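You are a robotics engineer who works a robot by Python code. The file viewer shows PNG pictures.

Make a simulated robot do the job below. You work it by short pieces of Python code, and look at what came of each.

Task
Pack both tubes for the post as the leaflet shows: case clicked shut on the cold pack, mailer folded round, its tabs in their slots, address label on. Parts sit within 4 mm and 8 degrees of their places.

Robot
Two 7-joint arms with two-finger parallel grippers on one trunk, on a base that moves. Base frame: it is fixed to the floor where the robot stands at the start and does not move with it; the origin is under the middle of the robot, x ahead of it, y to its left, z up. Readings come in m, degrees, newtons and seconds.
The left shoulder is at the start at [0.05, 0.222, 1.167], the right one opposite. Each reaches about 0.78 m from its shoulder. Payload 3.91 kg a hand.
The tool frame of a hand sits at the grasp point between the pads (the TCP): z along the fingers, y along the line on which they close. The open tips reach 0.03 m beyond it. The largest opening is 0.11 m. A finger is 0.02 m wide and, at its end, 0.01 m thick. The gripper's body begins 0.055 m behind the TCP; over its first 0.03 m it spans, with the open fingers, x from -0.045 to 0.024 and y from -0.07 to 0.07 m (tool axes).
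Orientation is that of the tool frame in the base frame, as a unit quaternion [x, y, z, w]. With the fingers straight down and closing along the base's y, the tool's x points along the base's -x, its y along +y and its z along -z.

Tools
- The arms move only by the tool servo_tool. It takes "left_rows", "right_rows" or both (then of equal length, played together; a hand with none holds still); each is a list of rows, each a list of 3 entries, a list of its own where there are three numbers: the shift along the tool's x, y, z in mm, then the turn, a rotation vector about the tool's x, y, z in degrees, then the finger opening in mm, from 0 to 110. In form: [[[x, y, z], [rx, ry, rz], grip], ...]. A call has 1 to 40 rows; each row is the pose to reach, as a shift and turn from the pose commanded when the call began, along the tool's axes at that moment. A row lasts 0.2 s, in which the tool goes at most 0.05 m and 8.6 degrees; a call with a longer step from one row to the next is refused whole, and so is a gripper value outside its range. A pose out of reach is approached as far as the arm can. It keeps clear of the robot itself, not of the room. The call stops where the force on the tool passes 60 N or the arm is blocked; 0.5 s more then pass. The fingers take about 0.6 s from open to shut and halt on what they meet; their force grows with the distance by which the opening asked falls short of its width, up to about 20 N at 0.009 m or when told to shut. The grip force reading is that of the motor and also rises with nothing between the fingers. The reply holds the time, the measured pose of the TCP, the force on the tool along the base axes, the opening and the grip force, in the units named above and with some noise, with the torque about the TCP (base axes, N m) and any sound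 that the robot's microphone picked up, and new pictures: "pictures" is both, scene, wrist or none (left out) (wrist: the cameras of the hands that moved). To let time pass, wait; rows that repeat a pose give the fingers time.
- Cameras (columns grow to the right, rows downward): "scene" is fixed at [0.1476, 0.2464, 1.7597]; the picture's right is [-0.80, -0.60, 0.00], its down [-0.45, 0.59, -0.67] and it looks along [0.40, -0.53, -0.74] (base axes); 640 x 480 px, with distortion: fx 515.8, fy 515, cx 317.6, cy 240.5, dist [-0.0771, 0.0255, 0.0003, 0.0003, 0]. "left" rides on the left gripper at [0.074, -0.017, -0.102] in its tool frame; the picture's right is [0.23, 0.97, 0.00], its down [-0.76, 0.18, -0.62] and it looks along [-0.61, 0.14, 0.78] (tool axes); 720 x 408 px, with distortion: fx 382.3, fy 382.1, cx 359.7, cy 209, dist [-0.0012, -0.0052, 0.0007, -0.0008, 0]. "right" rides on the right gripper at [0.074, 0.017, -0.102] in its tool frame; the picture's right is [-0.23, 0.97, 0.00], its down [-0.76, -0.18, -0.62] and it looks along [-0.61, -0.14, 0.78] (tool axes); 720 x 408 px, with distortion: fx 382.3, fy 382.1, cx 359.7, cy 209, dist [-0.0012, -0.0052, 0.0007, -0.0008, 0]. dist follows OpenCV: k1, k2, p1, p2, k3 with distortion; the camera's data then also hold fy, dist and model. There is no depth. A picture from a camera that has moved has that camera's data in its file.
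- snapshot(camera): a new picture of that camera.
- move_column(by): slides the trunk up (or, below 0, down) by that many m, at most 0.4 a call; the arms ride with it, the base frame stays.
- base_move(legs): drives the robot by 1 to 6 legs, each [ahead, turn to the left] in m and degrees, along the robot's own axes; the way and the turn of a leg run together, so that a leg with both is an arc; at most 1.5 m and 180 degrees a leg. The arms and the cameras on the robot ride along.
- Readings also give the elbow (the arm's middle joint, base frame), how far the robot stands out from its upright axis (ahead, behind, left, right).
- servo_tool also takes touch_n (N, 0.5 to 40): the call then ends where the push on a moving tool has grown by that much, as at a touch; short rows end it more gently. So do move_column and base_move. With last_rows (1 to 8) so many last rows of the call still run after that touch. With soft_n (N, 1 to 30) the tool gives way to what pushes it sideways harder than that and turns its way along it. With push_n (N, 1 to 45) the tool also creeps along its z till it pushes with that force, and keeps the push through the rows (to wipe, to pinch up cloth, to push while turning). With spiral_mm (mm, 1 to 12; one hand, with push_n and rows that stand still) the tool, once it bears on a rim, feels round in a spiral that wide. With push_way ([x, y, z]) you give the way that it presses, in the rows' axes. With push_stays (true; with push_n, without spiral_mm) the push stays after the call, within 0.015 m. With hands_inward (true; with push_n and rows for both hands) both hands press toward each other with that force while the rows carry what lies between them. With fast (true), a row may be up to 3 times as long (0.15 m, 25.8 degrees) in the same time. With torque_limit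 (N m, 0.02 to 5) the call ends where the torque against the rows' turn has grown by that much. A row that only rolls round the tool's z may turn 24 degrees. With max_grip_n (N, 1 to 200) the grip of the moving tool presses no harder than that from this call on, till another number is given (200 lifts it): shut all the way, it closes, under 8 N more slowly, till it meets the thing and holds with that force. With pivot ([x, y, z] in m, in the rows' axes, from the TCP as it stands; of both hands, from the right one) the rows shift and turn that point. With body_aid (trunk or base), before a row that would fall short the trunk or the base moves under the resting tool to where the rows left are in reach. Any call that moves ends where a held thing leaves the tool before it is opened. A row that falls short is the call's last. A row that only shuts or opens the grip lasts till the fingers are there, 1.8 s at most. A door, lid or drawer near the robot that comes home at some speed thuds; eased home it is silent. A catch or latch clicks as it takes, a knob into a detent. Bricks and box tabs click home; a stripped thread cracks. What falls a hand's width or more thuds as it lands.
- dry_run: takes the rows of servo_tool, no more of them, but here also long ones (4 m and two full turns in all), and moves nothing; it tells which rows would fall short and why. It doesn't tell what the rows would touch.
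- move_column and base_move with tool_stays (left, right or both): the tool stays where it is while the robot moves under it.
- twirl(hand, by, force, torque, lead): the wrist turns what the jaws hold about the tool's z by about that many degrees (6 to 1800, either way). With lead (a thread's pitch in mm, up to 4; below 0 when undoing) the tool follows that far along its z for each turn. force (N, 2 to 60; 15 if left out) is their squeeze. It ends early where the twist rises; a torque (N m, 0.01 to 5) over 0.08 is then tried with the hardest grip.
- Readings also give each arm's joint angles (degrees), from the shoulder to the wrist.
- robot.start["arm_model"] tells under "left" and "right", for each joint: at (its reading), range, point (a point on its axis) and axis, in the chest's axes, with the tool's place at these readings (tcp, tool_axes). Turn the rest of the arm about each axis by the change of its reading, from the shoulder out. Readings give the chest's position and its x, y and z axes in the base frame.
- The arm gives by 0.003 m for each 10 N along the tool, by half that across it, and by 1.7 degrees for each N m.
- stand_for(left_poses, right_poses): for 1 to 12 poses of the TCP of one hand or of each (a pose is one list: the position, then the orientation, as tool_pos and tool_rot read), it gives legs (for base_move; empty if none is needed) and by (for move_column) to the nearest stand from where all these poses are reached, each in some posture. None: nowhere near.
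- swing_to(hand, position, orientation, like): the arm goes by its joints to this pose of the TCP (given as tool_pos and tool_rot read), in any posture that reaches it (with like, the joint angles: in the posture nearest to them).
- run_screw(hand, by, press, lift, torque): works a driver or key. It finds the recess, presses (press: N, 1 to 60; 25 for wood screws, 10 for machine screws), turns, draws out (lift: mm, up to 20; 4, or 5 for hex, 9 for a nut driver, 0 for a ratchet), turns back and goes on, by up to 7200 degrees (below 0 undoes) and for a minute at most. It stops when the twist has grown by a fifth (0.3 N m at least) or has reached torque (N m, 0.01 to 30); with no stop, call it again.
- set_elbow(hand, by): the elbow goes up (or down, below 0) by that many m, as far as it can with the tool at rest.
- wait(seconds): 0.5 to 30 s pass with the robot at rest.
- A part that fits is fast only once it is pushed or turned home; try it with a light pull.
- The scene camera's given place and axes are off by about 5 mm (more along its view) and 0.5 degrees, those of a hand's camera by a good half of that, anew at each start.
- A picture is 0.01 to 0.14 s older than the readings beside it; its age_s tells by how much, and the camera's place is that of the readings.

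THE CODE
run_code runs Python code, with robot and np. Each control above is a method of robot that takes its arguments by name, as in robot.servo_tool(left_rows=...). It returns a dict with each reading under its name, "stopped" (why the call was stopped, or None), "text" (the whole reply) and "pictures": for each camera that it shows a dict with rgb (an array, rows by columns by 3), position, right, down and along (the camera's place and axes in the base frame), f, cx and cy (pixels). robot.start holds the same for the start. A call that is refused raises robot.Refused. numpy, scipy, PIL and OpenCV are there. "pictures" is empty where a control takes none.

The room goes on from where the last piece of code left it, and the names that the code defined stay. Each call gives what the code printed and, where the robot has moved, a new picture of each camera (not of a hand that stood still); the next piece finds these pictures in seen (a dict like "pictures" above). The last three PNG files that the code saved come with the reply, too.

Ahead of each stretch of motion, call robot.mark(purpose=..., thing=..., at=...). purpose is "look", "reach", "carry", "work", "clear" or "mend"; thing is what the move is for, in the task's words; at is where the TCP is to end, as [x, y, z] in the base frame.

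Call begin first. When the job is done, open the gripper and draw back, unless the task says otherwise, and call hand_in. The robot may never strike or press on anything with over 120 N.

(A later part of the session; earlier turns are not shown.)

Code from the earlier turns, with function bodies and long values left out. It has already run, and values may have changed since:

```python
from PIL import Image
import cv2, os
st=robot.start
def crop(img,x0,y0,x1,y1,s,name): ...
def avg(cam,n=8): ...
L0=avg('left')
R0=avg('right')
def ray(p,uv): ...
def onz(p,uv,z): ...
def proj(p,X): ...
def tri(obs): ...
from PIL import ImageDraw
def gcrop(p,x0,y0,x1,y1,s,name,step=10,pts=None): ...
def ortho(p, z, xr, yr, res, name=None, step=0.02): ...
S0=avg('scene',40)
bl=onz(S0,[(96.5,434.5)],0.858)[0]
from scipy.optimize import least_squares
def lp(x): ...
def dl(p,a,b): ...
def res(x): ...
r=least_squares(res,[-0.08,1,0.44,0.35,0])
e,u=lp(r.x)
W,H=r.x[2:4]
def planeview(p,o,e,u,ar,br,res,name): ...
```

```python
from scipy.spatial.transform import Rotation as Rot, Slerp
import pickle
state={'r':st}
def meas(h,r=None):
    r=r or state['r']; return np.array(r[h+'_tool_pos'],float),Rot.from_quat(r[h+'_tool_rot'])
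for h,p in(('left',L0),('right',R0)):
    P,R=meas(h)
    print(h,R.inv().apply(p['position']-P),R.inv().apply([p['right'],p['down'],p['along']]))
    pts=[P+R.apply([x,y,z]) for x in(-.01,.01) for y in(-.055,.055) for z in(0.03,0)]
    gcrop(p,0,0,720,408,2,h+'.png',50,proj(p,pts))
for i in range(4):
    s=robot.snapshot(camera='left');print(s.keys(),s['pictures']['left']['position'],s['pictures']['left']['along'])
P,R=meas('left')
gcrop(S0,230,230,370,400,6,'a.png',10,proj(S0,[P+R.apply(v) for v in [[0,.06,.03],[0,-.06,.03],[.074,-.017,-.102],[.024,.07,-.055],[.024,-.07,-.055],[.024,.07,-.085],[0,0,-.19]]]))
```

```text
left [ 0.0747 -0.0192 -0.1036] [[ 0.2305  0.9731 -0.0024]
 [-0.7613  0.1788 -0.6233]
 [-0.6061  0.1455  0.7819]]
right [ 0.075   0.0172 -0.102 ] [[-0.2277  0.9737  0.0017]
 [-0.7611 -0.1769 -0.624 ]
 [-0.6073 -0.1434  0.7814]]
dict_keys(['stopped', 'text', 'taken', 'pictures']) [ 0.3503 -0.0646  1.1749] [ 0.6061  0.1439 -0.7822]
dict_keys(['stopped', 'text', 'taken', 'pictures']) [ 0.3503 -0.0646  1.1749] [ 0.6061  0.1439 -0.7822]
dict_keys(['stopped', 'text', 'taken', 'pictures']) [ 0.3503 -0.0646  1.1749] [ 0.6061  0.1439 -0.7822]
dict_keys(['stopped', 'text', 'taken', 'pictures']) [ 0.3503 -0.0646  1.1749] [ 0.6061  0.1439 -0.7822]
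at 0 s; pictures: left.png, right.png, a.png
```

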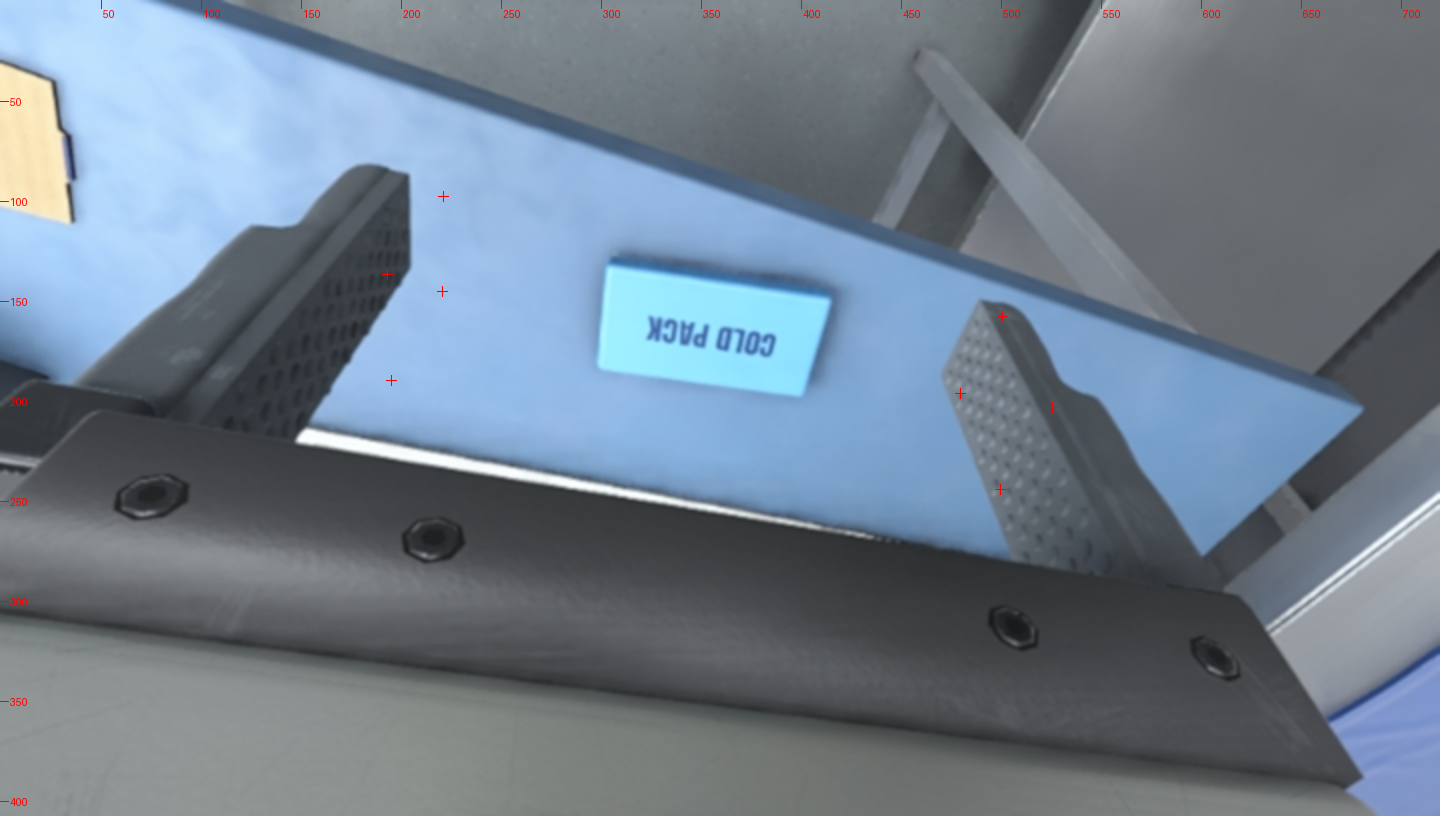

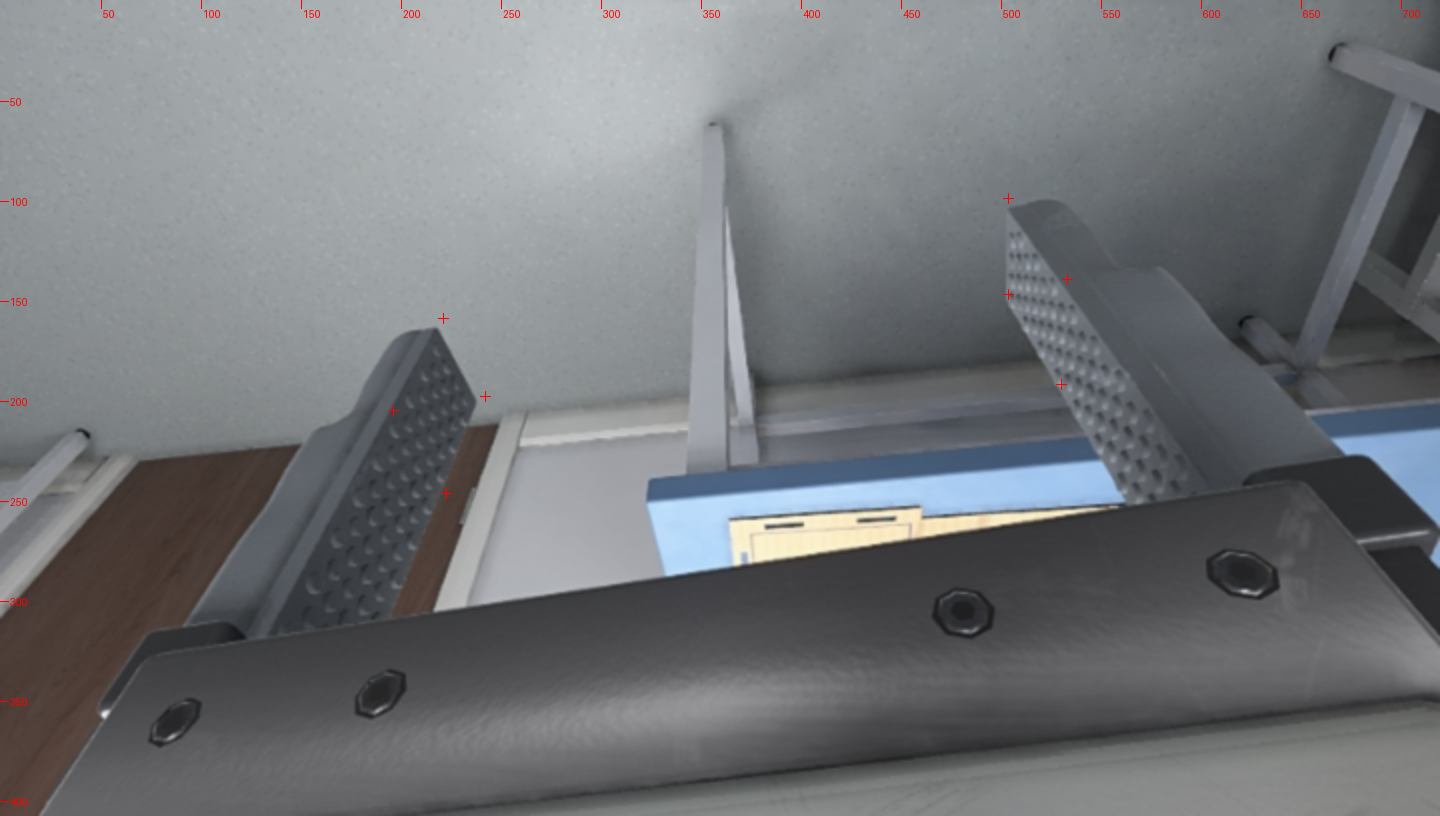

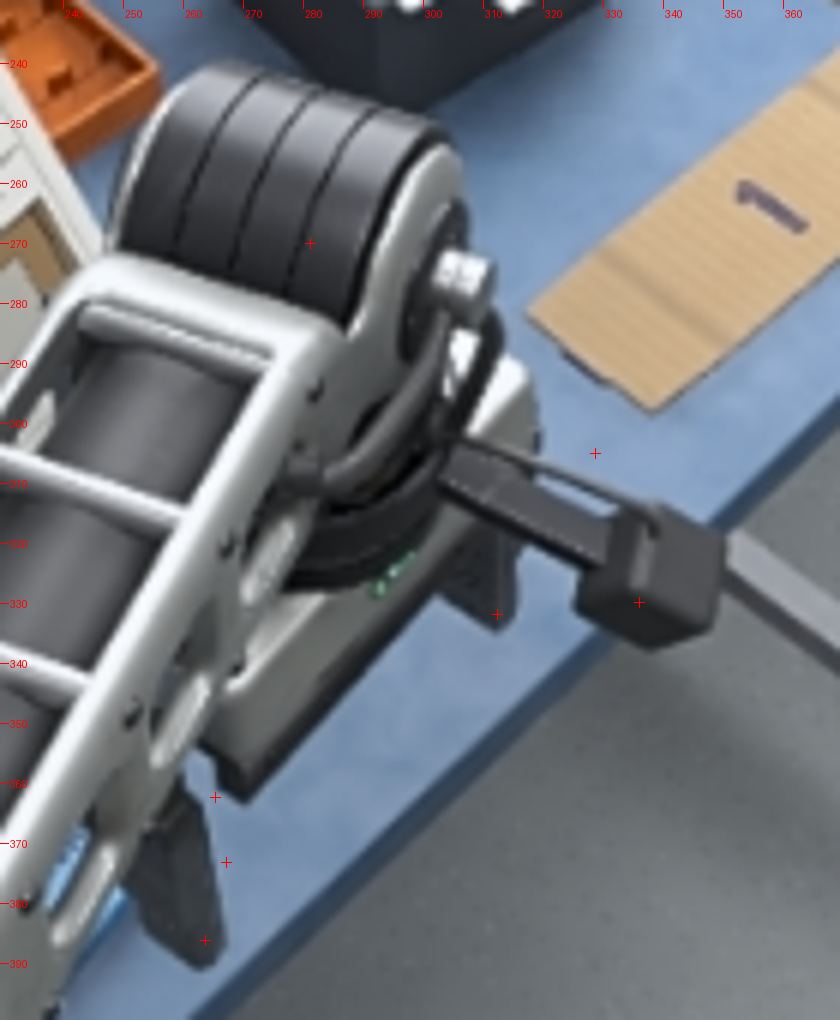

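```python
from scipy.ndimage import gaussian_filter1d
def down(hd):
    a=np.radians(hd); x=np.array([np.cos(a),np.sin(a),0]); z=np.array([0,0,-1.]); return Rot.from_matrix(np.stack([x,np.cross(z,x),z],1))
def axes(x=None,y=None,z=None):
    n=lambda v:np.array(v,float)/np.linalg.norm(v)
    z=n(z)
    if x is not None: x=n(np.array(x)-z*np.dot(x,z)); y=np.cross(z,x)
    else: y=n(np.array(y)-z*np.dot(y,z)); x=np.cross(y,z)
    return Rot.from_matrix(np.stack([x,y,z],1))
def rot(ax,deg): return Rot.from_rotvec(np.array(ax,float)/np.linalg.norm(ax)*np.radians(deg))
cmd={h:[*meas(h),110.] for h in('left','right')}
LOG=[]
def plan(h,wps,v=0.04,w=7.5,n=None,blend=0.6,start=None,ease=True):
    """wps: (pos,rot,grip[,slow]); returns list of poses, one a row"""
    P,R,G=start or cmd[h]; Ps=[np.array(P)];Rs=[R];Gs=[G];T=[0]
    for wp in wps:
        p=Ps[-1] if wp[0] is None else np.array(wp[0],float); r=Rs[-1] if wp[1] is None else wp[1]; g=Gs[-1] if wp[2] is None else wp[2]
        k=wp[3] if len(wp)>3 else 1
        T.append(T[-1]+max(k*np.linalg.norm(p-Ps[-1])/v,np.degrees((r*Rs[-1].inv()).magnitude())/w,0.05))
        Ps.append(p);Rs.append(r);Gs.append(g)
    T=np.array(T);tt=np.linspace(0,T[-1],400)
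    PP=np.stack([np.interp(tt,T,np.array(Ps)[:,i]) for i in range(3)],1)
    if len(wps)>1 and blend>0:
        s=min(blend/(tt[1]-tt[0]),90); pad=np.concatenate([2*PP[0]-PP[:0:-1],PP,2*PP[-1]-PP[-2::-1]]); PP=gaussian_filter1d(pad,s,axis=0)[399:799]
    sl=Slerp(T,Rot.concatenate(Rs))
    N=n or int(np.ceil(T[-1]+(1.2 if ease else 0)))
    wt=np.ones(N)
    if ease and N>=3: wt[0]=.45; wt[-1]=.4
    ts=np.clip(np.cumsum(wt)/wt.sum()*T[-1],0,T[-1])
    return [(np.array([np.interp(t,tt,PP[:,i]) for i in range(3)]),sl(t),float(np.interp(t,T,Gs))) for t in ts]
def torows(h,poses):
    P,R,_=cmd[h]
    return [[[float(a) for a in R.inv().apply(p-P)*1000],[float(a) for a in np.degrees((R.inv()*r).as_rotvec())],float(np.clip(g,0,110))] for p,r,g in poses]
def report(r,hands=('left','right')):
    state['r']=r; LOG.append({k:v for k,v in r.items() if k!='pictures'})
    print('t',r.get('t'),'stopped:',r['stopped'],{k:v for k,v in r.items() if k not in st and k!='pictures'})
    for h in hands:
        P,R=meas(h,r)
        print(' ',h,P,'err mm',((P-cmd[h][0])*1000).round(1),'deg',np.degrees((R*cmd[h][1].inv()).as_rotvec()).round(1),'F',r[h+'_wrist_force'],'T',r[h+'_wrist_torque'],'open',r[h+'_opening'],r[h+'_finger_force'],'q',r[h+'_joint angles'])
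def play(left=None,right=None,**kw):
    d={h:p for h,p in(('left',left),('right',right)) if p is not None}
    n=max(len(p) for p in d.values()); d={h:p+[p[-1]]*(n-len(p)) for h,p in d.items()}
    r=robot.servo_tool(**{h+'_rows':torows(h,p) for h,p in d.items()},**kw)
    for h,p in d.items():
        cmd[h]=list(p[-1]) if not r['stopped'] else [*meas(h,r),p[-1][2]]
    report(r,d.keys()); return r
def go(h,wps,v=0.04,w=7.5,n=None,blend=0.6,hold=0,**kw):
    p=plan(h,wps,v,w,n,blend); return play(**{h:p+[p[-1]]*hold},**kw)
def grip(h,g,**kw): return play(**{h:[(cmd[h][0],cmd[h][1],g)]},**kw)
def dry(h,poses): 
    print(robot.dry_run(**{h+'_rows':torows(h,poses)})['text'])
def pq(p,r): return [float(a) for a in p]+[float(a) for a in r.as_quat()]
dry('left',plan('left',[([.54,-.018,.97],down(-86.6),90),([.54,-.018,.888],None,None)]))
print(robot.stand_for(left_poses=[pq([.505,-.56,.9],down(-94.7)),pq([.79,-.29,.89],down(170))],right_poses=[pq([.865,-.5,.89],down(140)),pq([.505,-.56,.93],down(-94.7))])['text'])
print(robot.stand_for(left_poses=[pq([.505,-.56,.9],down(-94.7)),pq([.79,-.29,.89],down(-10))],right_poses=[pq([.865,-.5,.89],down(-40)),pq([.505,-.56,.93],down(-94.7))])['text'])
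```

```text
every row is in reach
legs: None
by: None
legs: None
by: None
at 0 s; pictures: scene
```

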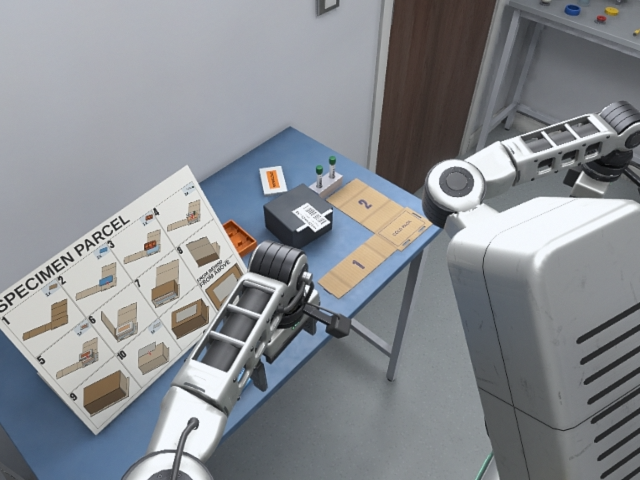

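```python
def endstand(legs,s=None):
    x,y,a=s or state['r']['robot x, y, heading']; a=np.radians(a)
    for d,t in legs:
        t=np.radians(t)
        if abs(t)<1e-6: x+=d*np.cos(a);y+=d*np.sin(a)
        else: x+=d/t*(np.sin(a+t)-np.sin(a)); y-=d/t*(np.cos(a+t)-np.cos(a))
        a+=t
    return np.array([x,y,np.degrees(a)])
def sf(name,**k):
    r=robot.stand_for(**k); print(name,r['legs'],r['by'],None if r['legs'] is None else endstand(r['legs']))
sf('L mailer',left_poses=[pq([.505,-.56,.9],down(-94.7))])
sf('R mailer',right_poses=[pq([.505,-.56,.9],down(-94.7))])
sf('L tray',left_poses=[pq([.78,-.29,.89],down(170))])
sf('R tray',right_poses=[pq([.78,-.29,.89],down(170))])
sf('R lid',right_poses=[pq([.86,-.5,.89],down(-40))])
sf('L lid',left_poses=[pq([.86,-.5,.89],down(-40))])
sf('L tray+mailer',left_poses=[pq([.505,-.56,.9],down(-94.7)),pq([.78,-.29,.89],down(170))])
sf('R lid+mailer',right_poses=[pq([.505,-.56,.9],down(-94.7)),pq([.86,-.5,.89],down(-40))])
sf('R tray+mailer',right_poses=[pq([.505,-.56,.9],down(-94.7)),pq([.78,-.29,.89],down(170))])
for x in (.66,.7,.74,.78,.82): sf('R x%.2f'%x,right_poses=[pq([x,-.22,.89],down(170))])
```

```text
L mailer [[0.0, -71.6], [0.4743, 0.0], [0.0, 71.6]] 0.0 [ 0.1518 -0.4498  0.1   ]
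R mailer [[0.0, -45.0], [0.1061, 0.0], [0.0, 45.0]] 0.0 [ 0.0765 -0.0749  0.1   ]
L tray [[0.0, -36.9], [0.375, 0.0], [0.0, 21.9]] 0.0 [  0.3016  -0.2246 -14.9   ]
R tray [[0.3, 0.0]] 0.0 [0.3013 0.0005 0.1   ]
R lid [[0.0, -36.9], [0.375, 0.0], [0.0, 51.9]] -0.2 [ 0.3016 -0.2246 15.1   ]
L lid [[0.0, -59.0], [0.4373, 0.0], [0.0, -1.0]] 0.0 [  0.2272  -0.3744 -59.9   ]
L tray+mailer [[0.0, -59.0], [0.4373, 0.0], [0.0, 44.0]] 0.0 [  0.2272  -0.3744 -14.9   ]
R lid+mailer [[0.0, -26.6], [0.3354, 0.0], [0.0, 56.6]] -0.2 [ 0.3015 -0.1497 30.1   ]
R tray+mailer [[0.3, 0.0]] 0.0 [0.3013 0.0005 0.1   ]
R x0.66 [[0.15, 0.0]] 0.0 [0.1513 0.0003 0.1   ]
R x0.70 [[0.225, 0.0]] 0.0 [0.2263 0.0004 0.1   ]
R x0.74 [[0.225, 0.0]] 0.0 [0.2263 0.0004 0.1   ]
R x0.78 [[0.3, 0.0]] 0.0 [0.3013 0.0005 0.1   ]
R x0.82 [[0.3, 0.0]] -0.1 [0.3013 0.0005 0.1   ]
at 0 s; pictures: scene
```

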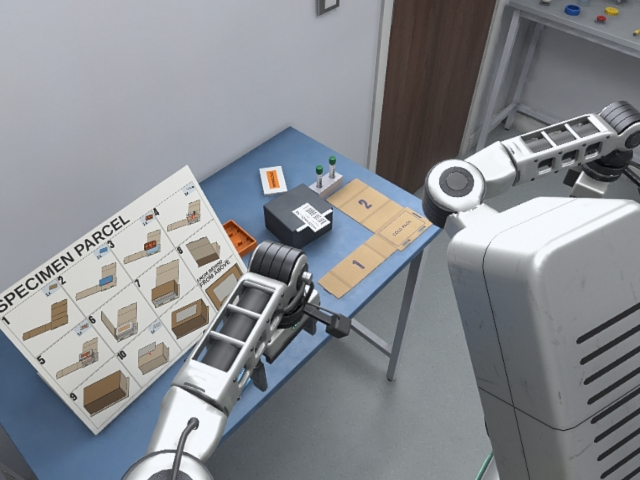

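```python
print(onz(S0,[(391,380)],0),onz(L0,[(461,26)],0),onz(R0,[(356,62)],0))
PICS={'S0':S0,'L0':L0,'R0':R0}
L0['hand']=('left',*meas('left',st),0.11);R0['hand']=('right',*meas('right',st),0.11)
def shot(cam,name,n=6):
    p=avg(cam,n)
    if cam!='scene':
        P,R=meas(cam);p['hand']=(cam,P,R,state['r'][cam+'_opening']);p['cmd']=tuple(cmd[cam])
        print(name,'cam in tool',R.inv().apply(p['position']-P),R.inv().apply(p['along']))
    PICS[name]=p;globals()[name]=p;return p
robot.mark(purpose='reach',thing='cold pack',at=[.54,-.018,.889])
go('left',[([.54,-.018,.985],down(-86.6),90)])
shot('left','L1');shot('scene','S1');
```

```text
[[ 0.4671 -0.6261  0.    ]] [[0.5452 0.2789 0.    ]] [[ 0.4555 -0.6373  0.    ]]
t 3.3 stopped: None {"left joints allow a turn about the tool's z of": [130.0, -220.0]}
  left [ 0.5387 -0.0182  0.9849] err mm [-1.3 -0.2 -0.1] deg [0.4 0.1 0.2] F [-0.2, 0.1, -0.9] T [0.01, 0.02, 0.01] open 0.091 0.1 q [100.9, -3.3, -111.7, 50.7, -67.5, 80.6, -36.5]
L1 cam in tool [ 0.074  -0.0172 -0.1026] [-0.6069  0.1403  0.7823]
at 3 s; pictures: scene, left
```

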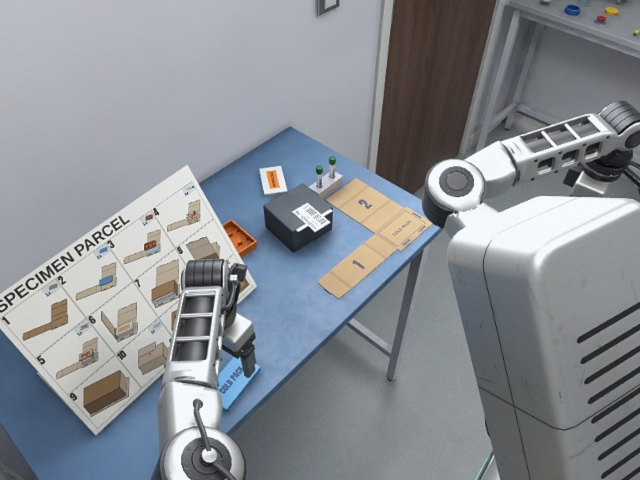

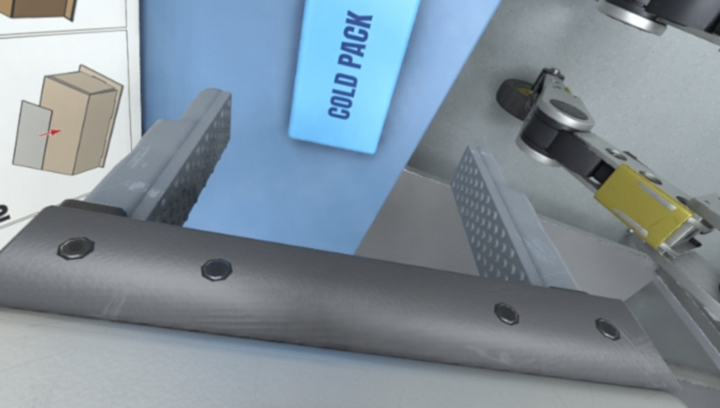

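```python
def tiles(items,name,r=12,s=10,cols=5):
    W=(2*r+1)*s; rows=(len(items)+cols-1)//cols
    I=Image.new('RGB',(cols*(W+4),rows*(W+4)),'white')
    for i,(p,(u,v)) in enumerate(items):
        M=np.array([[1/s,0,u-(W/2-.5)/s],[0,1/s,v-(W/2-.5)/s]])
        im=cv2.warpAffine(p['rgb'],M,(W,W),flags=cv2.INTER_CUBIC|cv2.WARP_INVERSE_MAP).astype(float)
        lo,hi=np.percentile(im,1),np.percentile(im,99); im=np.clip((im-lo)/(hi-lo+1)*230+12,0,255).astype(np.uint8)
        c=Image.fromarray(im);d=ImageDraw.Draw(c);m=W/2
        for a in(-1,1): d.line([m+a*3,m,m+a*10,m],fill='red');d.line([m,m+a*3,m,m+a*10],fill='red')
        d.text((2,2),'%d: %.1f %.1f'%(i,u,v),fill='red');I.paste(c,((i%cols)*(W+4),(i//cols)*(W+4)))
    I.save(name)
tiles([(L0,q) for q in[(204,86.5),(204.5,133),(490,149.5),(471,187),(304,131),(415,148),(401,197.5),(298.5,183.5)]]+[(L1,q) for q in [(231,94),(229,139),(468,145.5),(451,183),(288,136),(375,154)]]+[(R0,q) for q in [(218,163.5),(237.5,201),(503,104),(503,149)]]+[(S1,(260,367)),(S1,(226.5,409))],'a.png')
tiles([(L0,q) for q in[(75.5,247.5),(216.5,269),(506.5,313.5),(607.5,328.5),(48,205),(618,297)]]+[(R0,q) for q in [(87,360.5),(190,346.5),(481.5,306),(621,286.5),(73,328),(650,240.5)]],'b.png',r=20,s=6,cols=6)
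```

```text
at 3 s; pictures: a.png, b.png
```

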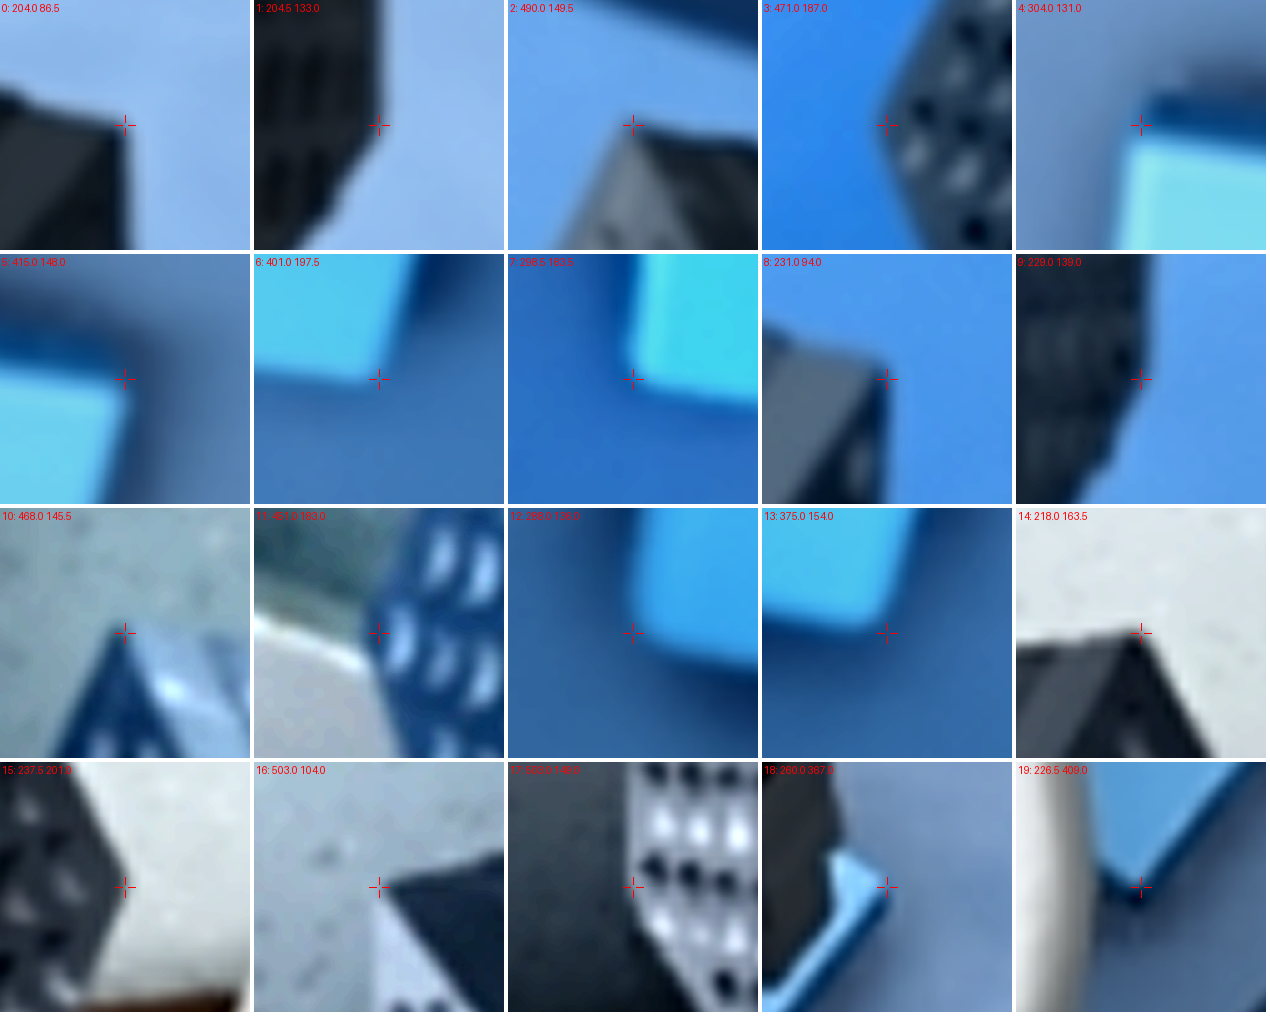

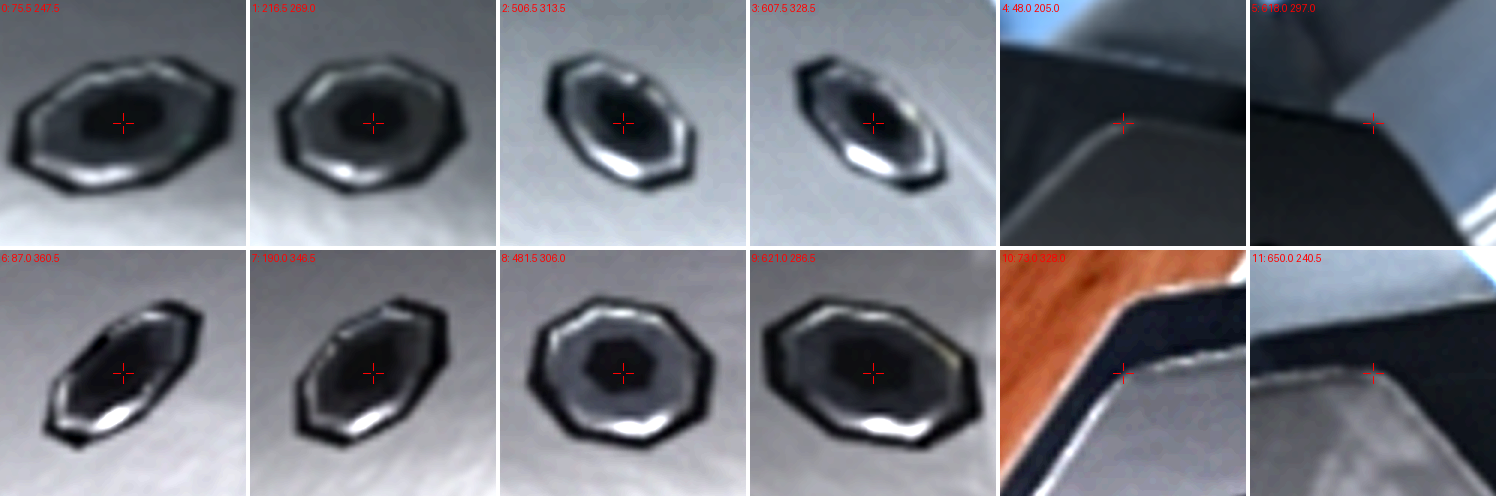

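```python
NOM={}
for h,s in(('left',1),('right',-1)):
    al=np.array([-.6068,.1434*s,.7818]); rt=np.array([.230*s,.9732,0]); al/=np.linalg.norm(al); rt-=al*(rt@al); rt/=np.linalg.norm(rt)
    NOM[h]=(np.array([.0744,-.0174*s,-.1022]),Rot.from_matrix(np.stack([rt,np.cross(al,rt),al],1)))
def camR(p): return Rot.from_matrix(np.stack([p['right'],p['down'],p['along']],1))
def handpose(p):
    if 'hp' not in p:
        h,P,R,_=p['hand']; R2=camR(p)*NOM[h][1].inv(); P2=p['position']-R2.apply(NOM[h][0])
        p['hp']=((P+P2)/2,Rot.concatenate([R,R2]).mean()); p['hp2']=(P2,R2)
    return p['hp']
CAL={k:np.zeros(6) for k in('left','right','scene')}; DP={}
def mkcam(p,pos,R):
    q={k:p[k] for k in('f','fy','cx','cy','dist','rgb')}; M=R.as_matrix(); q.update(position=pos,right=M[:,0],down=M[:,1],along=M[:,2]); return q
def toolcam(h,cal=None,p=None):
    c=(cal or CAL)[h]; return mkcam(p or L0,NOM[h][0]+c[:3],Rot.from_rotvec(c[3:])*NOM[h][1])
def C(name,cal=None,dp=None):
    p=PICS[name];cal=cal or CAL; dp=DP if dp is None else dp
    if 'hand' not in p:
        c=cal['scene'];R=camR(p); return mkcam(p,p['position']+R.apply(c[:3]),R*Rot.from_rotvec(c[3:]))
    h=p['hand'][0];P,R=handpose(p);d=dp.get(name,np.zeros(6));P=P+d[:3];R=Rot.from_rotvec(d[3:])*R;c=cal[h]
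    return mkcam(p,P+R.apply(NOM[h][0]+c[:3]),R*Rot.from_rotvec(c[3:])*NOM[h][1])
def proj(p,X):
    X=np.array(X,float).reshape(-1,3)-p['position']; z=X@p['along'];a=X@p['right']/z;b=X@p['down']/z
    r2=a*a+b*b;k1,k2,p1,p2,k3=p['dist'];f=1+k1*r2+k2*r2*r2
    return np.stack([p['f']*(a*f+2*p1*a*b+p2*(r2+2*a*a))+p['cx'],p['fy']*(b*f+p1*(r2+2*b*b)+2*p2*a*b)+p['cy']],1)
TIPS=[('left',.11,[(204.3,86.5),(204.8,133.5),(490,149.3),(471,186.7)]),('left',.0905,[(231,92.3),(229.5,138.5),(467.7,144.3),(450,182)]),('right',.11,[(218,163.3),(237.8,201),(503,104),(503,150)])]
SCR={'left':[(75.4,246.6),(216.5,268.1),(506.6,313),(607.7,328),(48,204.6),(618.7,297)],'right':[(86.8,360),(189.8,346),(480.9,304.9),(620.7,285.6),(73,328),(650.8,239.7)]}
OBS={}  # point -> {pic:uv}
ZP={}   # point -> (group, sigma)
def ob(pt,**k): OBS.setdefault(pt,{}).update(k)
ob('f1n',S0=(338,297.7),L0=(25,41)); ob('f1f',S0=(317,281.5),L0=(34.8,111.5))
ob('bNL',S0=(400.5,250.7),R0=(459.8,253.3)); ob('bNR',S0=(432.3,222.8),R0=(364.3,259.7))
ob('cNR',L0=(303,131.8),S1=(260,366.7)); ob('cNL',L0=(415.7,148.2),L1=(374.3,154.5),S1=(226.2,409.5)); ob('cFL',L0=(401,198.2),L1=(287.5,137.8))
for k in('f1n','f1f'):ZP[k]=('f1',.0005)
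for k in('bNL','bNR'):ZP[k]=('base',.0003)
for k in('cNR','cNL','cFL'):ZP[k]=('cp',.0003)
ZK={}
PT={}
def bundle(verbose=True):
    pts=list(OBS);pics=sorted({n for o in OBS.values() for n in o});hp=[n for n in pics if 'hand' in PICS[n]];gs=sorted({ZP[k][0] for k in pts if k in ZP})
    X0=np.array([PT[k] if k in PT else tri([(C(n),uv) for n,uv in OBS[k].items()])[0] for k in pts])
    x0=np.concatenate([CAL['left'],CAL['right'],CAL['scene'],[.03,.01,0,.024,-.064,.02,.04,.024,.048,-.055],np.zeros(6*len(hp)),X0.ravel(),[np.mean([X0[i,2] for i,k in enumerate(pts) if k in ZP and ZP[k][0]==g]) for g in gs]])
    idx={n:([i for i,k in enumerate(pts) if n in OBS[k]],np.array([OBS[k][n] for k in pts if n in OBS[k]],float)) for n in pics}
    def un(x):
        cal={'left':x[:6],'right':x[6:12],'scene':x[12:18]};g=x[18:28];o=28
        dp={n:x[o+6*i:o+6*i+6] for i,n in enumerate(hp)};o+=6*len(hp)
        return cal,g,dp,x[o:o+3*len(pts)].reshape(-1,3),dict(zip(gs,x[o+3*len(pts):]))
    def f(x,parts=False):
        cal,g,dp,X,Z=un(x);r={}
        r['prior']=np.concatenate([cal[h]/np.array([s]*3+[np.radians(a)]*3) for h,s,a in(('left',.003,.3),('right',.003,.3),('scene',.006,.5))]+[(g[:3]-[.03,.01,0])/[.001,.0005,.0007]])
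        for i,(h,o,uv) in enumerate(TIPS):
            y=o/2+g[2]; r['tip%d'%i]=(proj(toolcam(h,cal),[[g[1],-y,g[0]],[-g[1],-y,g[0]],[g[1],y,g[0]],[-g[1],y,g[0]]])-uv).ravel()/.8
        for h,uv in SCR.items():
            r['scr'+h]=(proj(toolcam(h,cal),[[g[3],-g[6],g[4]],[g[3],-g[5],g[4]],[g[3],g[5],g[4]],[g[3],g[6],g[4]],[g[7],-g[8],g[9]],[g[7],g[8],g[9]]])-uv).ravel()/.7
        for n in hp: r['dp'+n]=dp[n]/np.array([.0006]*3+[np.radians(.12)]*3)
        for n in pics: r[n]=(proj(C(n,cal,dp),X[idx[n][0]])-idx[n][1]).ravel()/.6
        r['z']=np.array([(X[i,2]-Z[ZP[k][0]])/ZP[k][1] for i,k in enumerate(pts) if k in ZP]+[(Z[k]-v)/s for k,(v,s) in ZK.items()])
        return r if parts else np.concatenate(list(r.values()))
    s=least_squares(f,x0,x_scale=.001,loss='soft_l1',f_scale=2.5,max_nfev=25);cal,g,dp,X,Z=un(s.x)
    CAL.update(cal);DP.update(dp);PT.update(zip(pts,X))
    for h in cal:print(h,(cal[h][:3]*1000).round(1),np.degrees(cal[h][3:]).round(2))
    print('g',g*1000,{k:round(v,4) for k,v in Z.items()})
    print({k:round(float(np.abs(v).max()),1) for k,v in f(s.x,True).items()})
    if verbose:
        for k in (pts if verbose is True else verbose):print(k,PT[k])
bundle()
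for n in('L0','L1','R0'):print(PICS[n]['hand'][1],PICS[n]['hp2'][0])
z=PT['cNL'][2]; cp=onz(C('L0'),[(303,131.8),(415.7,148.2),(401,198.2),(298,184.3)],z);print(cp,cp.mean(0),[np.linalg.norm(cp[i]-cp[i-1]) for i in range(4)])
d=cp[0]-cp[1]+cp[3]-cp[2];print(np.degrees(np.arctan2(d[1],d[0])))
```

```text
left [-1.7  3.5 -1.3] [-0.25 -0.03 -0.17]
right [1.3 0.5 2.8] [-0.04  0.09 -0.23]
scene [ 2.4  2.1 -0.8] [-0.13  0.11 -0.02]
g [ 31.8823   9.625    0.8845  22.7669 -61.3532  25.4682  46.4367  21.8143
  55.7904 -52.315 ] {'base': np.float64(0.8555), 'cp': np.float64(0.8602), 'f1': np.float64(0.8492)}
{'prior': 1.9, 'tip0': 0.7, 'tip1': 1.1, 'tip2': 0.8, 'scrleft': 3.4, 'scrright': 2.4, 'dpL0': 1.6, 'dpL1': 7.5, 'dpR0': 0.7, 'L0': 0.9, 'L1': 0.9, 'R0': 0.4, 'S0': 1.6, 'S1': 0.8, 'z': 1.4}
f1n [ 0.4985 -0.3005  0.8495]
f1f [ 0.5638 -0.3101  0.849 ]
bNL [ 0.4606 -0.4907  0.8555]
bNR [ 0.4446 -0.6149  0.8555]
cNR [ 0.5211 -0.0702  0.8601]
cNL [0.5124 0.0348 0.8603]
cFL [0.5715 0.0394 0.8606]
[ 0.425  -0.0456  1.0713] [ 0.4246 -0.0471  1.0726]
[ 0.5387 -0.0182  0.9849] [ 0.5388 -0.0178  0.9853]
[ 0.1604 -0.5542  1.1101] [ 0.1599 -0.5544  1.1099]
[[ 0.5209 -0.0702  0.8603]
 [ 0.513   0.0348  0.8603]
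 [ 0.5723  0.0391  0.8603]
 [ 0.5797 -0.0666  0.8603]] [ 0.5465 -0.0157  0.8603] [np.float64(0.05892489067415248), np.float64(0.10531114410994233), np.float64(0.05944847580703119), np.float64(0.10593390402254807)]
-85.81484704020754
at 3 s; pictures: none, as the robot has not moved
```

```python
for n in DP:print(n,DP[n][:3]*1000,np.degrees(DP[n][3:]))
for z in(.85,.86,.87):
    print(z)
    for k in('cNL','cFL','cNR'):
        print(k,{n:onz(C(n,dp={}),[uv],z)[0,:2] for n,uv in OBS[k].items()})
a=ortho(C('L0',dp={}),.85,(0.44,0.72),(-0.12,0.34),0.0004,'a.png')
b=ortho(C('L1',dp={}),.85,(0.44,0.72),(-0.12,0.34),0.0004,'b.png')
c=ortho(C('S1',dp={}),.85,(0.44,0.72),(-0.12,0.34),0.0004,'c.png')
print(state['r']['text'])
```

```text
L0 [-0.307   0.9012 -0.2307] [0.0133 0.0179 0.1974]
L1 [ 4.5189 -1.2365 -0.6638] [-0.1044 -0.1078 -0.0424]
R0 [ 0.0912 -0.4172  0.1187] [-0.0704 -0.0602 -0.0717]
0.85
cNL {'L0': array([0.519 , 0.0367]), 'L1': array([0.5049, 0.0428]), 'S1': array([0.5167, 0.0312])}
cFL {'L0': array([0.5803, 0.0409]), 'L1': array([0.5669, 0.0476])}
cNR {'L0': array([ 0.5269, -0.0719]), 'S1': array([ 0.525 , -0.0731])}
0.86
cNL {'L0': array([0.5139, 0.0337]), 'L1': array([0.5071, 0.0372]), 'S1': array([0.5126, 0.0336])}
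cFL {'L0': array([0.5733, 0.0378]), 'L1': array([0.5665, 0.0418])}
cNR {'L0': array([ 0.5215, -0.0715]), 'S1': array([ 0.5209, -0.0696])}
0.87
cNL {'L0': array([0.5088, 0.0307]), 'L1': array([0.5093, 0.0316]), 'S1': array([0.5085, 0.0359])}
cFL {'L0': array([0.5663, 0.0347]), 'L1': array([0.5661, 0.036 ])}
cNR {'L0': array([ 0.5162, -0.0712]), 'S1': array([ 0.5167, -0.0661])}
t: 3.3
left_tool_pos: [0.5387, -0.0182, 0.9849]
left_tool_rot: [0.729, -0.685, -0.003, -0.002]
left_wrist_force: [-0.2, 0.1, -0.9]
left_wrist_torque: [0.01, 0.02, 0.01]
left_opening: 0.091
left_finger_force: 0.1
left_joint angles: [100.9, -3.3, -111.7, 50.7, -67.5, 80.6, -36.5]
left_elbow: [0.3431, 0.1864, 1.2176]
right_tool_pos: [0.1604, -0.5542, 1.1101]
right_tool_rot: [0.0, 1.0, 0.0, 0.0]
right_wrist_force: [-0.1, 0.4, -0.4]
right_wrist_torque: [0.01, 0.03, -0.01]
right_opening: 0.1103
right_finger_force: 0.1
right_joint angles: [102.9, 16.2, 69.5, 108.8, 72.5, 101.5, 51.1]
right_elbow: [0.3242, -0.3211, 1.2386]
left joints allow a turn about the tool's z of: [130.0, -220.0]
trunk travel left (down, up): [-0.409, 0.074]
robot x, y, heading: [0.0013, 0.0, 0.1]
stands out: [0.601, 0.293, 0.293, 0.624]
chest position: [-0.0002, -0.0002, 1.1672]
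chest axes: [[1.0, 0.0, 0.0], [0.0, 1.0, 0.0], [0.0, 0.0, 1.0]]
at 3 s; pictures: a.png, b.png, c.png
```

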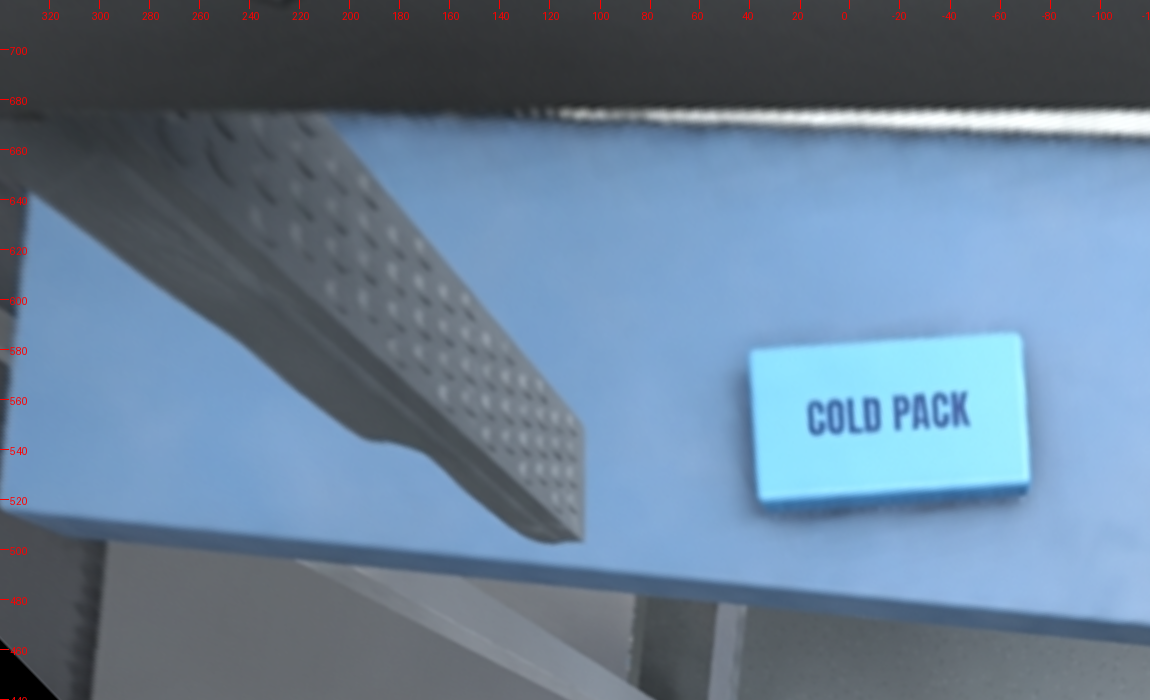

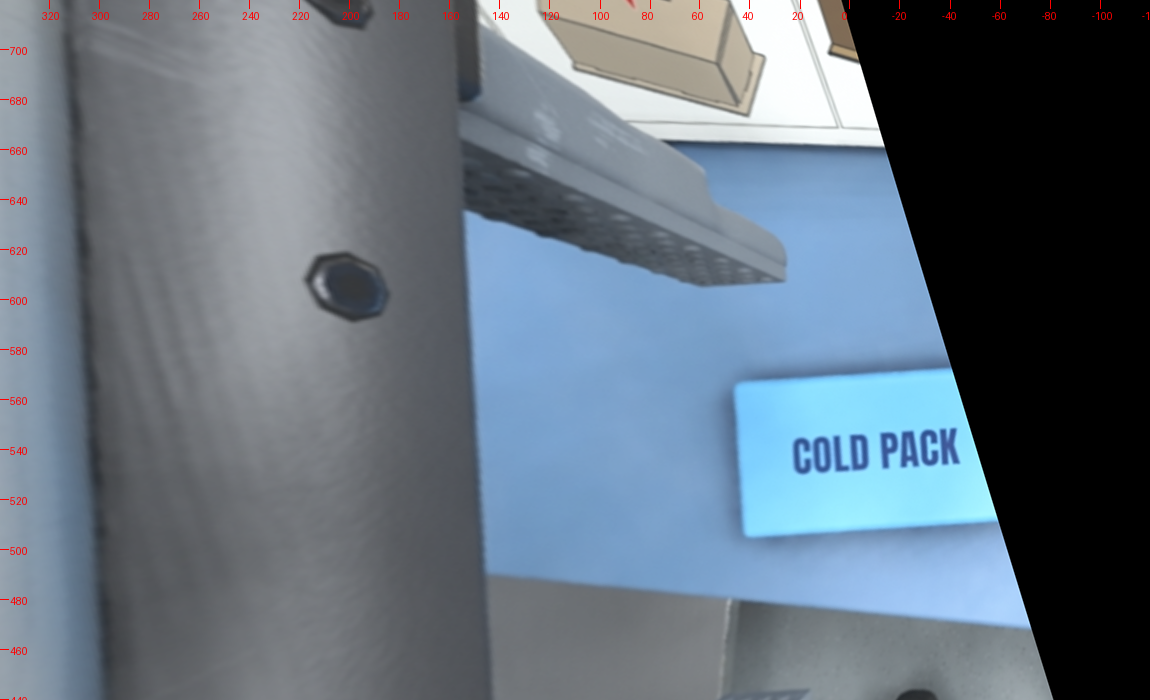

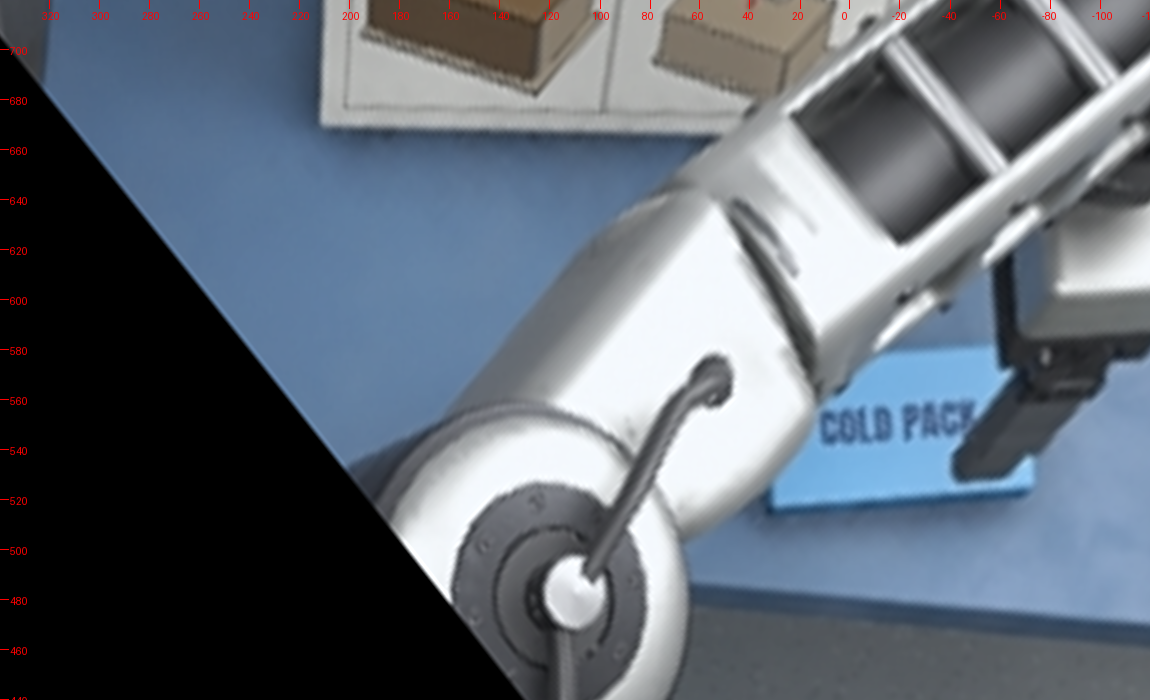

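```python
bundle();
for n in DP:print(n,DP[n][:3]*1000,np.degrees(DP[n][3:]))
for z in(.855,.86,.865,.87):
    print(z)
    for k in('f1n','f1f','bNL','bNR'):
        print(k,{n:onz(C(n,dp={}),[uv],z)[0,:2] for n,uv in OBS[k].items()})
# table edge in each view
for n,uv in(('L0',[(100,1),(400,114.5),(681,204)]),('L1',[(501,0),(356,252)]),('R0',[(323,250.3),(550,229.6)]),('S1',[(439,228),(360,304)])):
    for z in(.85,.86): print(n,z,onz(C(n,dp={}),uv,z)[:,:2].ravel())
```

```text
left [-1.4  3.4 -3.5] [-0.3  -0.07 -0.17]
right [1.6 0.5 0.6] [-0.07  0.14 -0.3 ]
scene [ 3.1 -0.2  4.8] [-0.19  0.27  0.3 ]
g [ 30.1915   9.6534   1.0598  22.7445 -63.2907  25.5955  46.6721  21.7309
  56.1298 -54.1407] {'base': np.float64(0.8609), 'cp': np.float64(0.8717), 'f1': np.float64(0.8569)}
{'prior': 1.5, 'tip0': 0.8, 'tip1': 0.8, 'tip2': 0.9, 'scrleft': 3.1, 'scrright': 2.3, 'dpL0': 0.5, 'dpL1': 0.3, 'dpR0': 0.1, 'L0': 0.5, 'L1': 0.3, 'R0': 0.1, 'S0': 0.7, 'S1': 0.4, 'z': 0.2}
f1n [ 0.4957 -0.2975  0.8569]
f1f [ 0.559  -0.3062  0.857 ]
bNL [ 0.4558 -0.4893  0.8609]
bNR [ 0.4396 -0.612   0.8609]
cNR [ 0.5163 -0.0705  0.8717]
cNL [0.5091 0.0315 0.8717]
cFL [0.5662 0.0357 0.8718]
L0 [-0.0841  0.2894  0.0566] [0.0269 0.016  0.0271]
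L1 [ 0.0528 -0.2084 -0.0682] [-0.0191 -0.0007 -0.0073]
R0 [ 0.0357 -0.034   0.0445] [-0.005  -0.0153 -0.0078]
0.855
f1n {'S0': array([ 0.4971, -0.2994]), 'L0': array([ 0.4965, -0.2993])}
f1f {'S0': array([ 0.5591, -0.3074]), 'L0': array([ 0.5605, -0.3083])}
bNL {'S0': array([ 0.458 , -0.4941]), 'R0': array([ 0.4617, -0.4884])}
bNR {'S0': array([ 0.4416, -0.6181]), 'R0': array([ 0.4453, -0.6131])}
0.86
f1n {'S0': array([ 0.4952, -0.2964]), 'L0': array([ 0.4943, -0.2956])}
f1f {'S0': array([ 0.5568, -0.3044]), 'L0': array([ 0.5572, -0.3044])}
bNL {'S0': array([ 0.4563, -0.4901]), 'R0': array([ 0.4564, -0.489 ])}
bNR {'S0': array([ 0.44  , -0.6133]), 'R0': array([ 0.4403, -0.612 ])}
0.865
f1n {'S0': array([ 0.4933, -0.2934]), 'L0': array([ 0.492 , -0.2919])}
f1f {'S0': array([ 0.5545, -0.3013]), 'L0': array([ 0.554 , -0.3006])}
bNL {'S0': array([ 0.4545, -0.486 ]), 'R0': array([ 0.4511, -0.4897])}
bNR {'S0': array([ 0.4384, -0.6085]), 'R0': array([ 0.4352, -0.611 ])}
0.87
f1n {'S0': array([ 0.4913, -0.2904]), 'L0': array([ 0.4898, -0.2882])}
f1f {'S0': array([ 0.5523, -0.2983]), 'L0': array([ 0.5508, -0.2968])}
bNL {'S0': array([ 0.4528, -0.4819]), 'R0': array([ 0.4458, -0.4904])}
bNR {'S0': array([ 0.4367, -0.6037]), 'R0': array([ 0.4302, -0.6099])}
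L0 0.85 [ 0.4539 -0.2385  0.4901  0.0122  0.5185  0.3434]
L0 0.86 [ 0.4507 -0.2331  0.4859  0.01    0.5134  0.3311]
L1 0.85 [ 0.4676 -0.0721  0.4883  0.144 ]
L1 0.86 [ 0.4714 -0.0729  0.4912  0.1342]
R0 0.85 [ 0.4209 -0.6635  0.4499 -0.3737]
R0 0.86 [ 0.4116 -0.66    0.4398 -0.3782]
S1 0.85 [ 0.4218 -0.6171  0.4521 -0.317 ]
S1 0.86 [ 0.4188 -0.6076  0.4487 -0.3108]
at 3 s; pictures: none, as the robot has not moved
```

```python
robot.mark(purpose='reach',thing='cold pack',at=[.5412,-.0174,.8915])
go('left',[([.5415,-.0174,.8915],down(-85.9),74)],v=.03)
grip('left',40)
shot('left','L2');
```

```text
t 4.9 stopped: None {"left joints allow a turn about the tool's z of": [130.0, -210.0]}
  left [ 0.5415 -0.0157  0.8928] err mm [0.  1.7 1.3] deg [ 0.1 -0.1 -0.1] F [-0.2, -0.6, 0.9] T [-0.01, -0.01, -0.02] open 0.0729 0.1 q [90.9, -4.6, -115.1, 47.6, -71.9, 72.3, -36.7]
t 5.5 stopped: None {'left_mean force': [-0.17, -0.22, 0.0], 'right_mean force': [-0.1, 0.08, 0.54], "left joints allow a turn about the tool's z of": [130.0, -210.0]}
  left [ 0.5413 -0.0159  0.8929] err mm [-0.2  1.5  1.4] deg [ 0.1 -0.1 -0.1] F [-0.2, 0.2, 0.7] T [0.04, 0.02, -0.01] open 0.0573 19.9 q [90.9, -4.6, -115.1, 47.6, -71.9, 72.3, -36.7]
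L2 cam in tool [ 0.0733 -0.0162 -0.1014] [-0.6056  0.1424  0.7829]
at 6 s; pictures: scene, left
```

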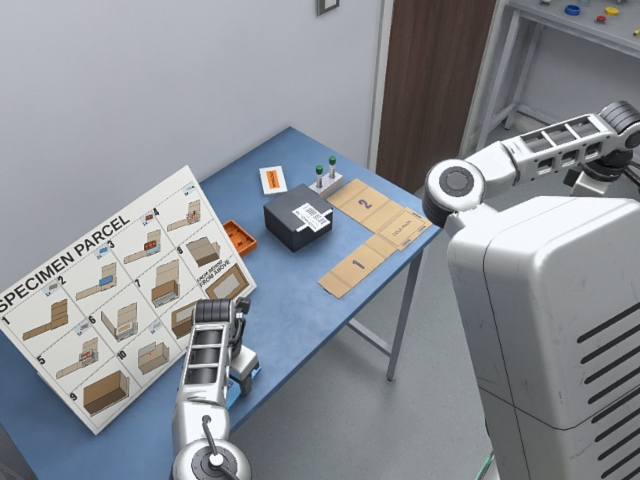

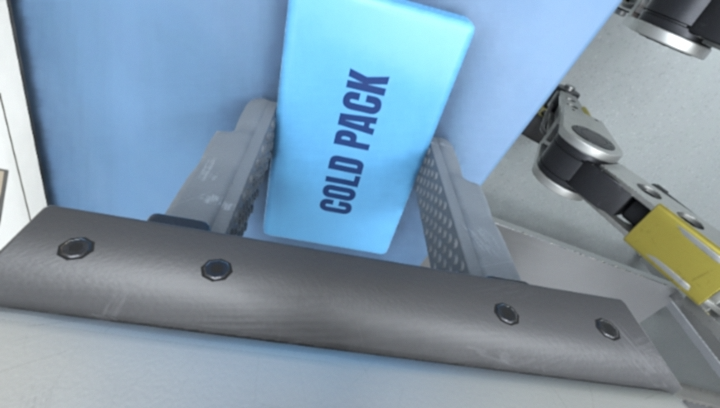

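```python
print('wheel',onz(C('L1'),[(515,100),(497,97)],0.05), onz(C('L1'),[(560,110),(545,150)],0.2))
print(tri([(C('L1'),(568,108)),(C('L2'),(594,138))]),tri([(C('L1'),(595,195)),(C('L2'),(625,238))]),tri([(C('L1'),(547,70)),(C('L2'),(565,87))]))
tiles([(L2,q) for q in[(474,21),(386,254),(263,234)]],'b.png')
shot('scene','S2',12)
gcrop(S2,205,150,350,300,7,'a.png')
gcrop(L1,440,0,720,300,3,'c.png',20)
AM=st['arm_model']
def fk(h,q,full=False):
    m=AM[h];R=np.eye(3);t=np.zeros(3);pts=[]
    for i in range(7):
        a=np.array(m['axis'][i]);p=np.array(m['point'][i]);pts.append(R@p+t)
        Ri=cv2.Rodrigues(a/np.linalg.norm(a)*np.radians(q[i]-m['at'][i]))[0]
        t=R@(p-Ri@p)+t;R=R@Ri
    o=(R@m['tcp']+t,R@np.array(m['tool_axes']).T)
    return (*o,pts) if full else o
print(fk('left',state['r']['left_joint angles'])[0]+state['r']['chest position'])
```

```text
wheel [[0.0001 0.2044 0.05  ]
 [0.0539 0.2115 0.05  ]] [[-0.041   0.152   0.2   ]
 [-0.0716  0.2619  0.2   ]]
(array([0.1433, 0.0668, 0.4898]), [array([-0.5,  0.4]), array([ 0.5, -0.4])]) (array([0.0891, 0.1511, 0.6038]), [array([-0.7,  0.4]), array([ 0.8, -0.5])]) (array([0.0542, 0.0719, 0.211 ]), [array([ 0.5, -0.6]), array([-0.6,  0.7])])
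[ 0.5407 -0.0162  0.892 ]
at 6 s; pictures: b.png, a.png, c.png
```

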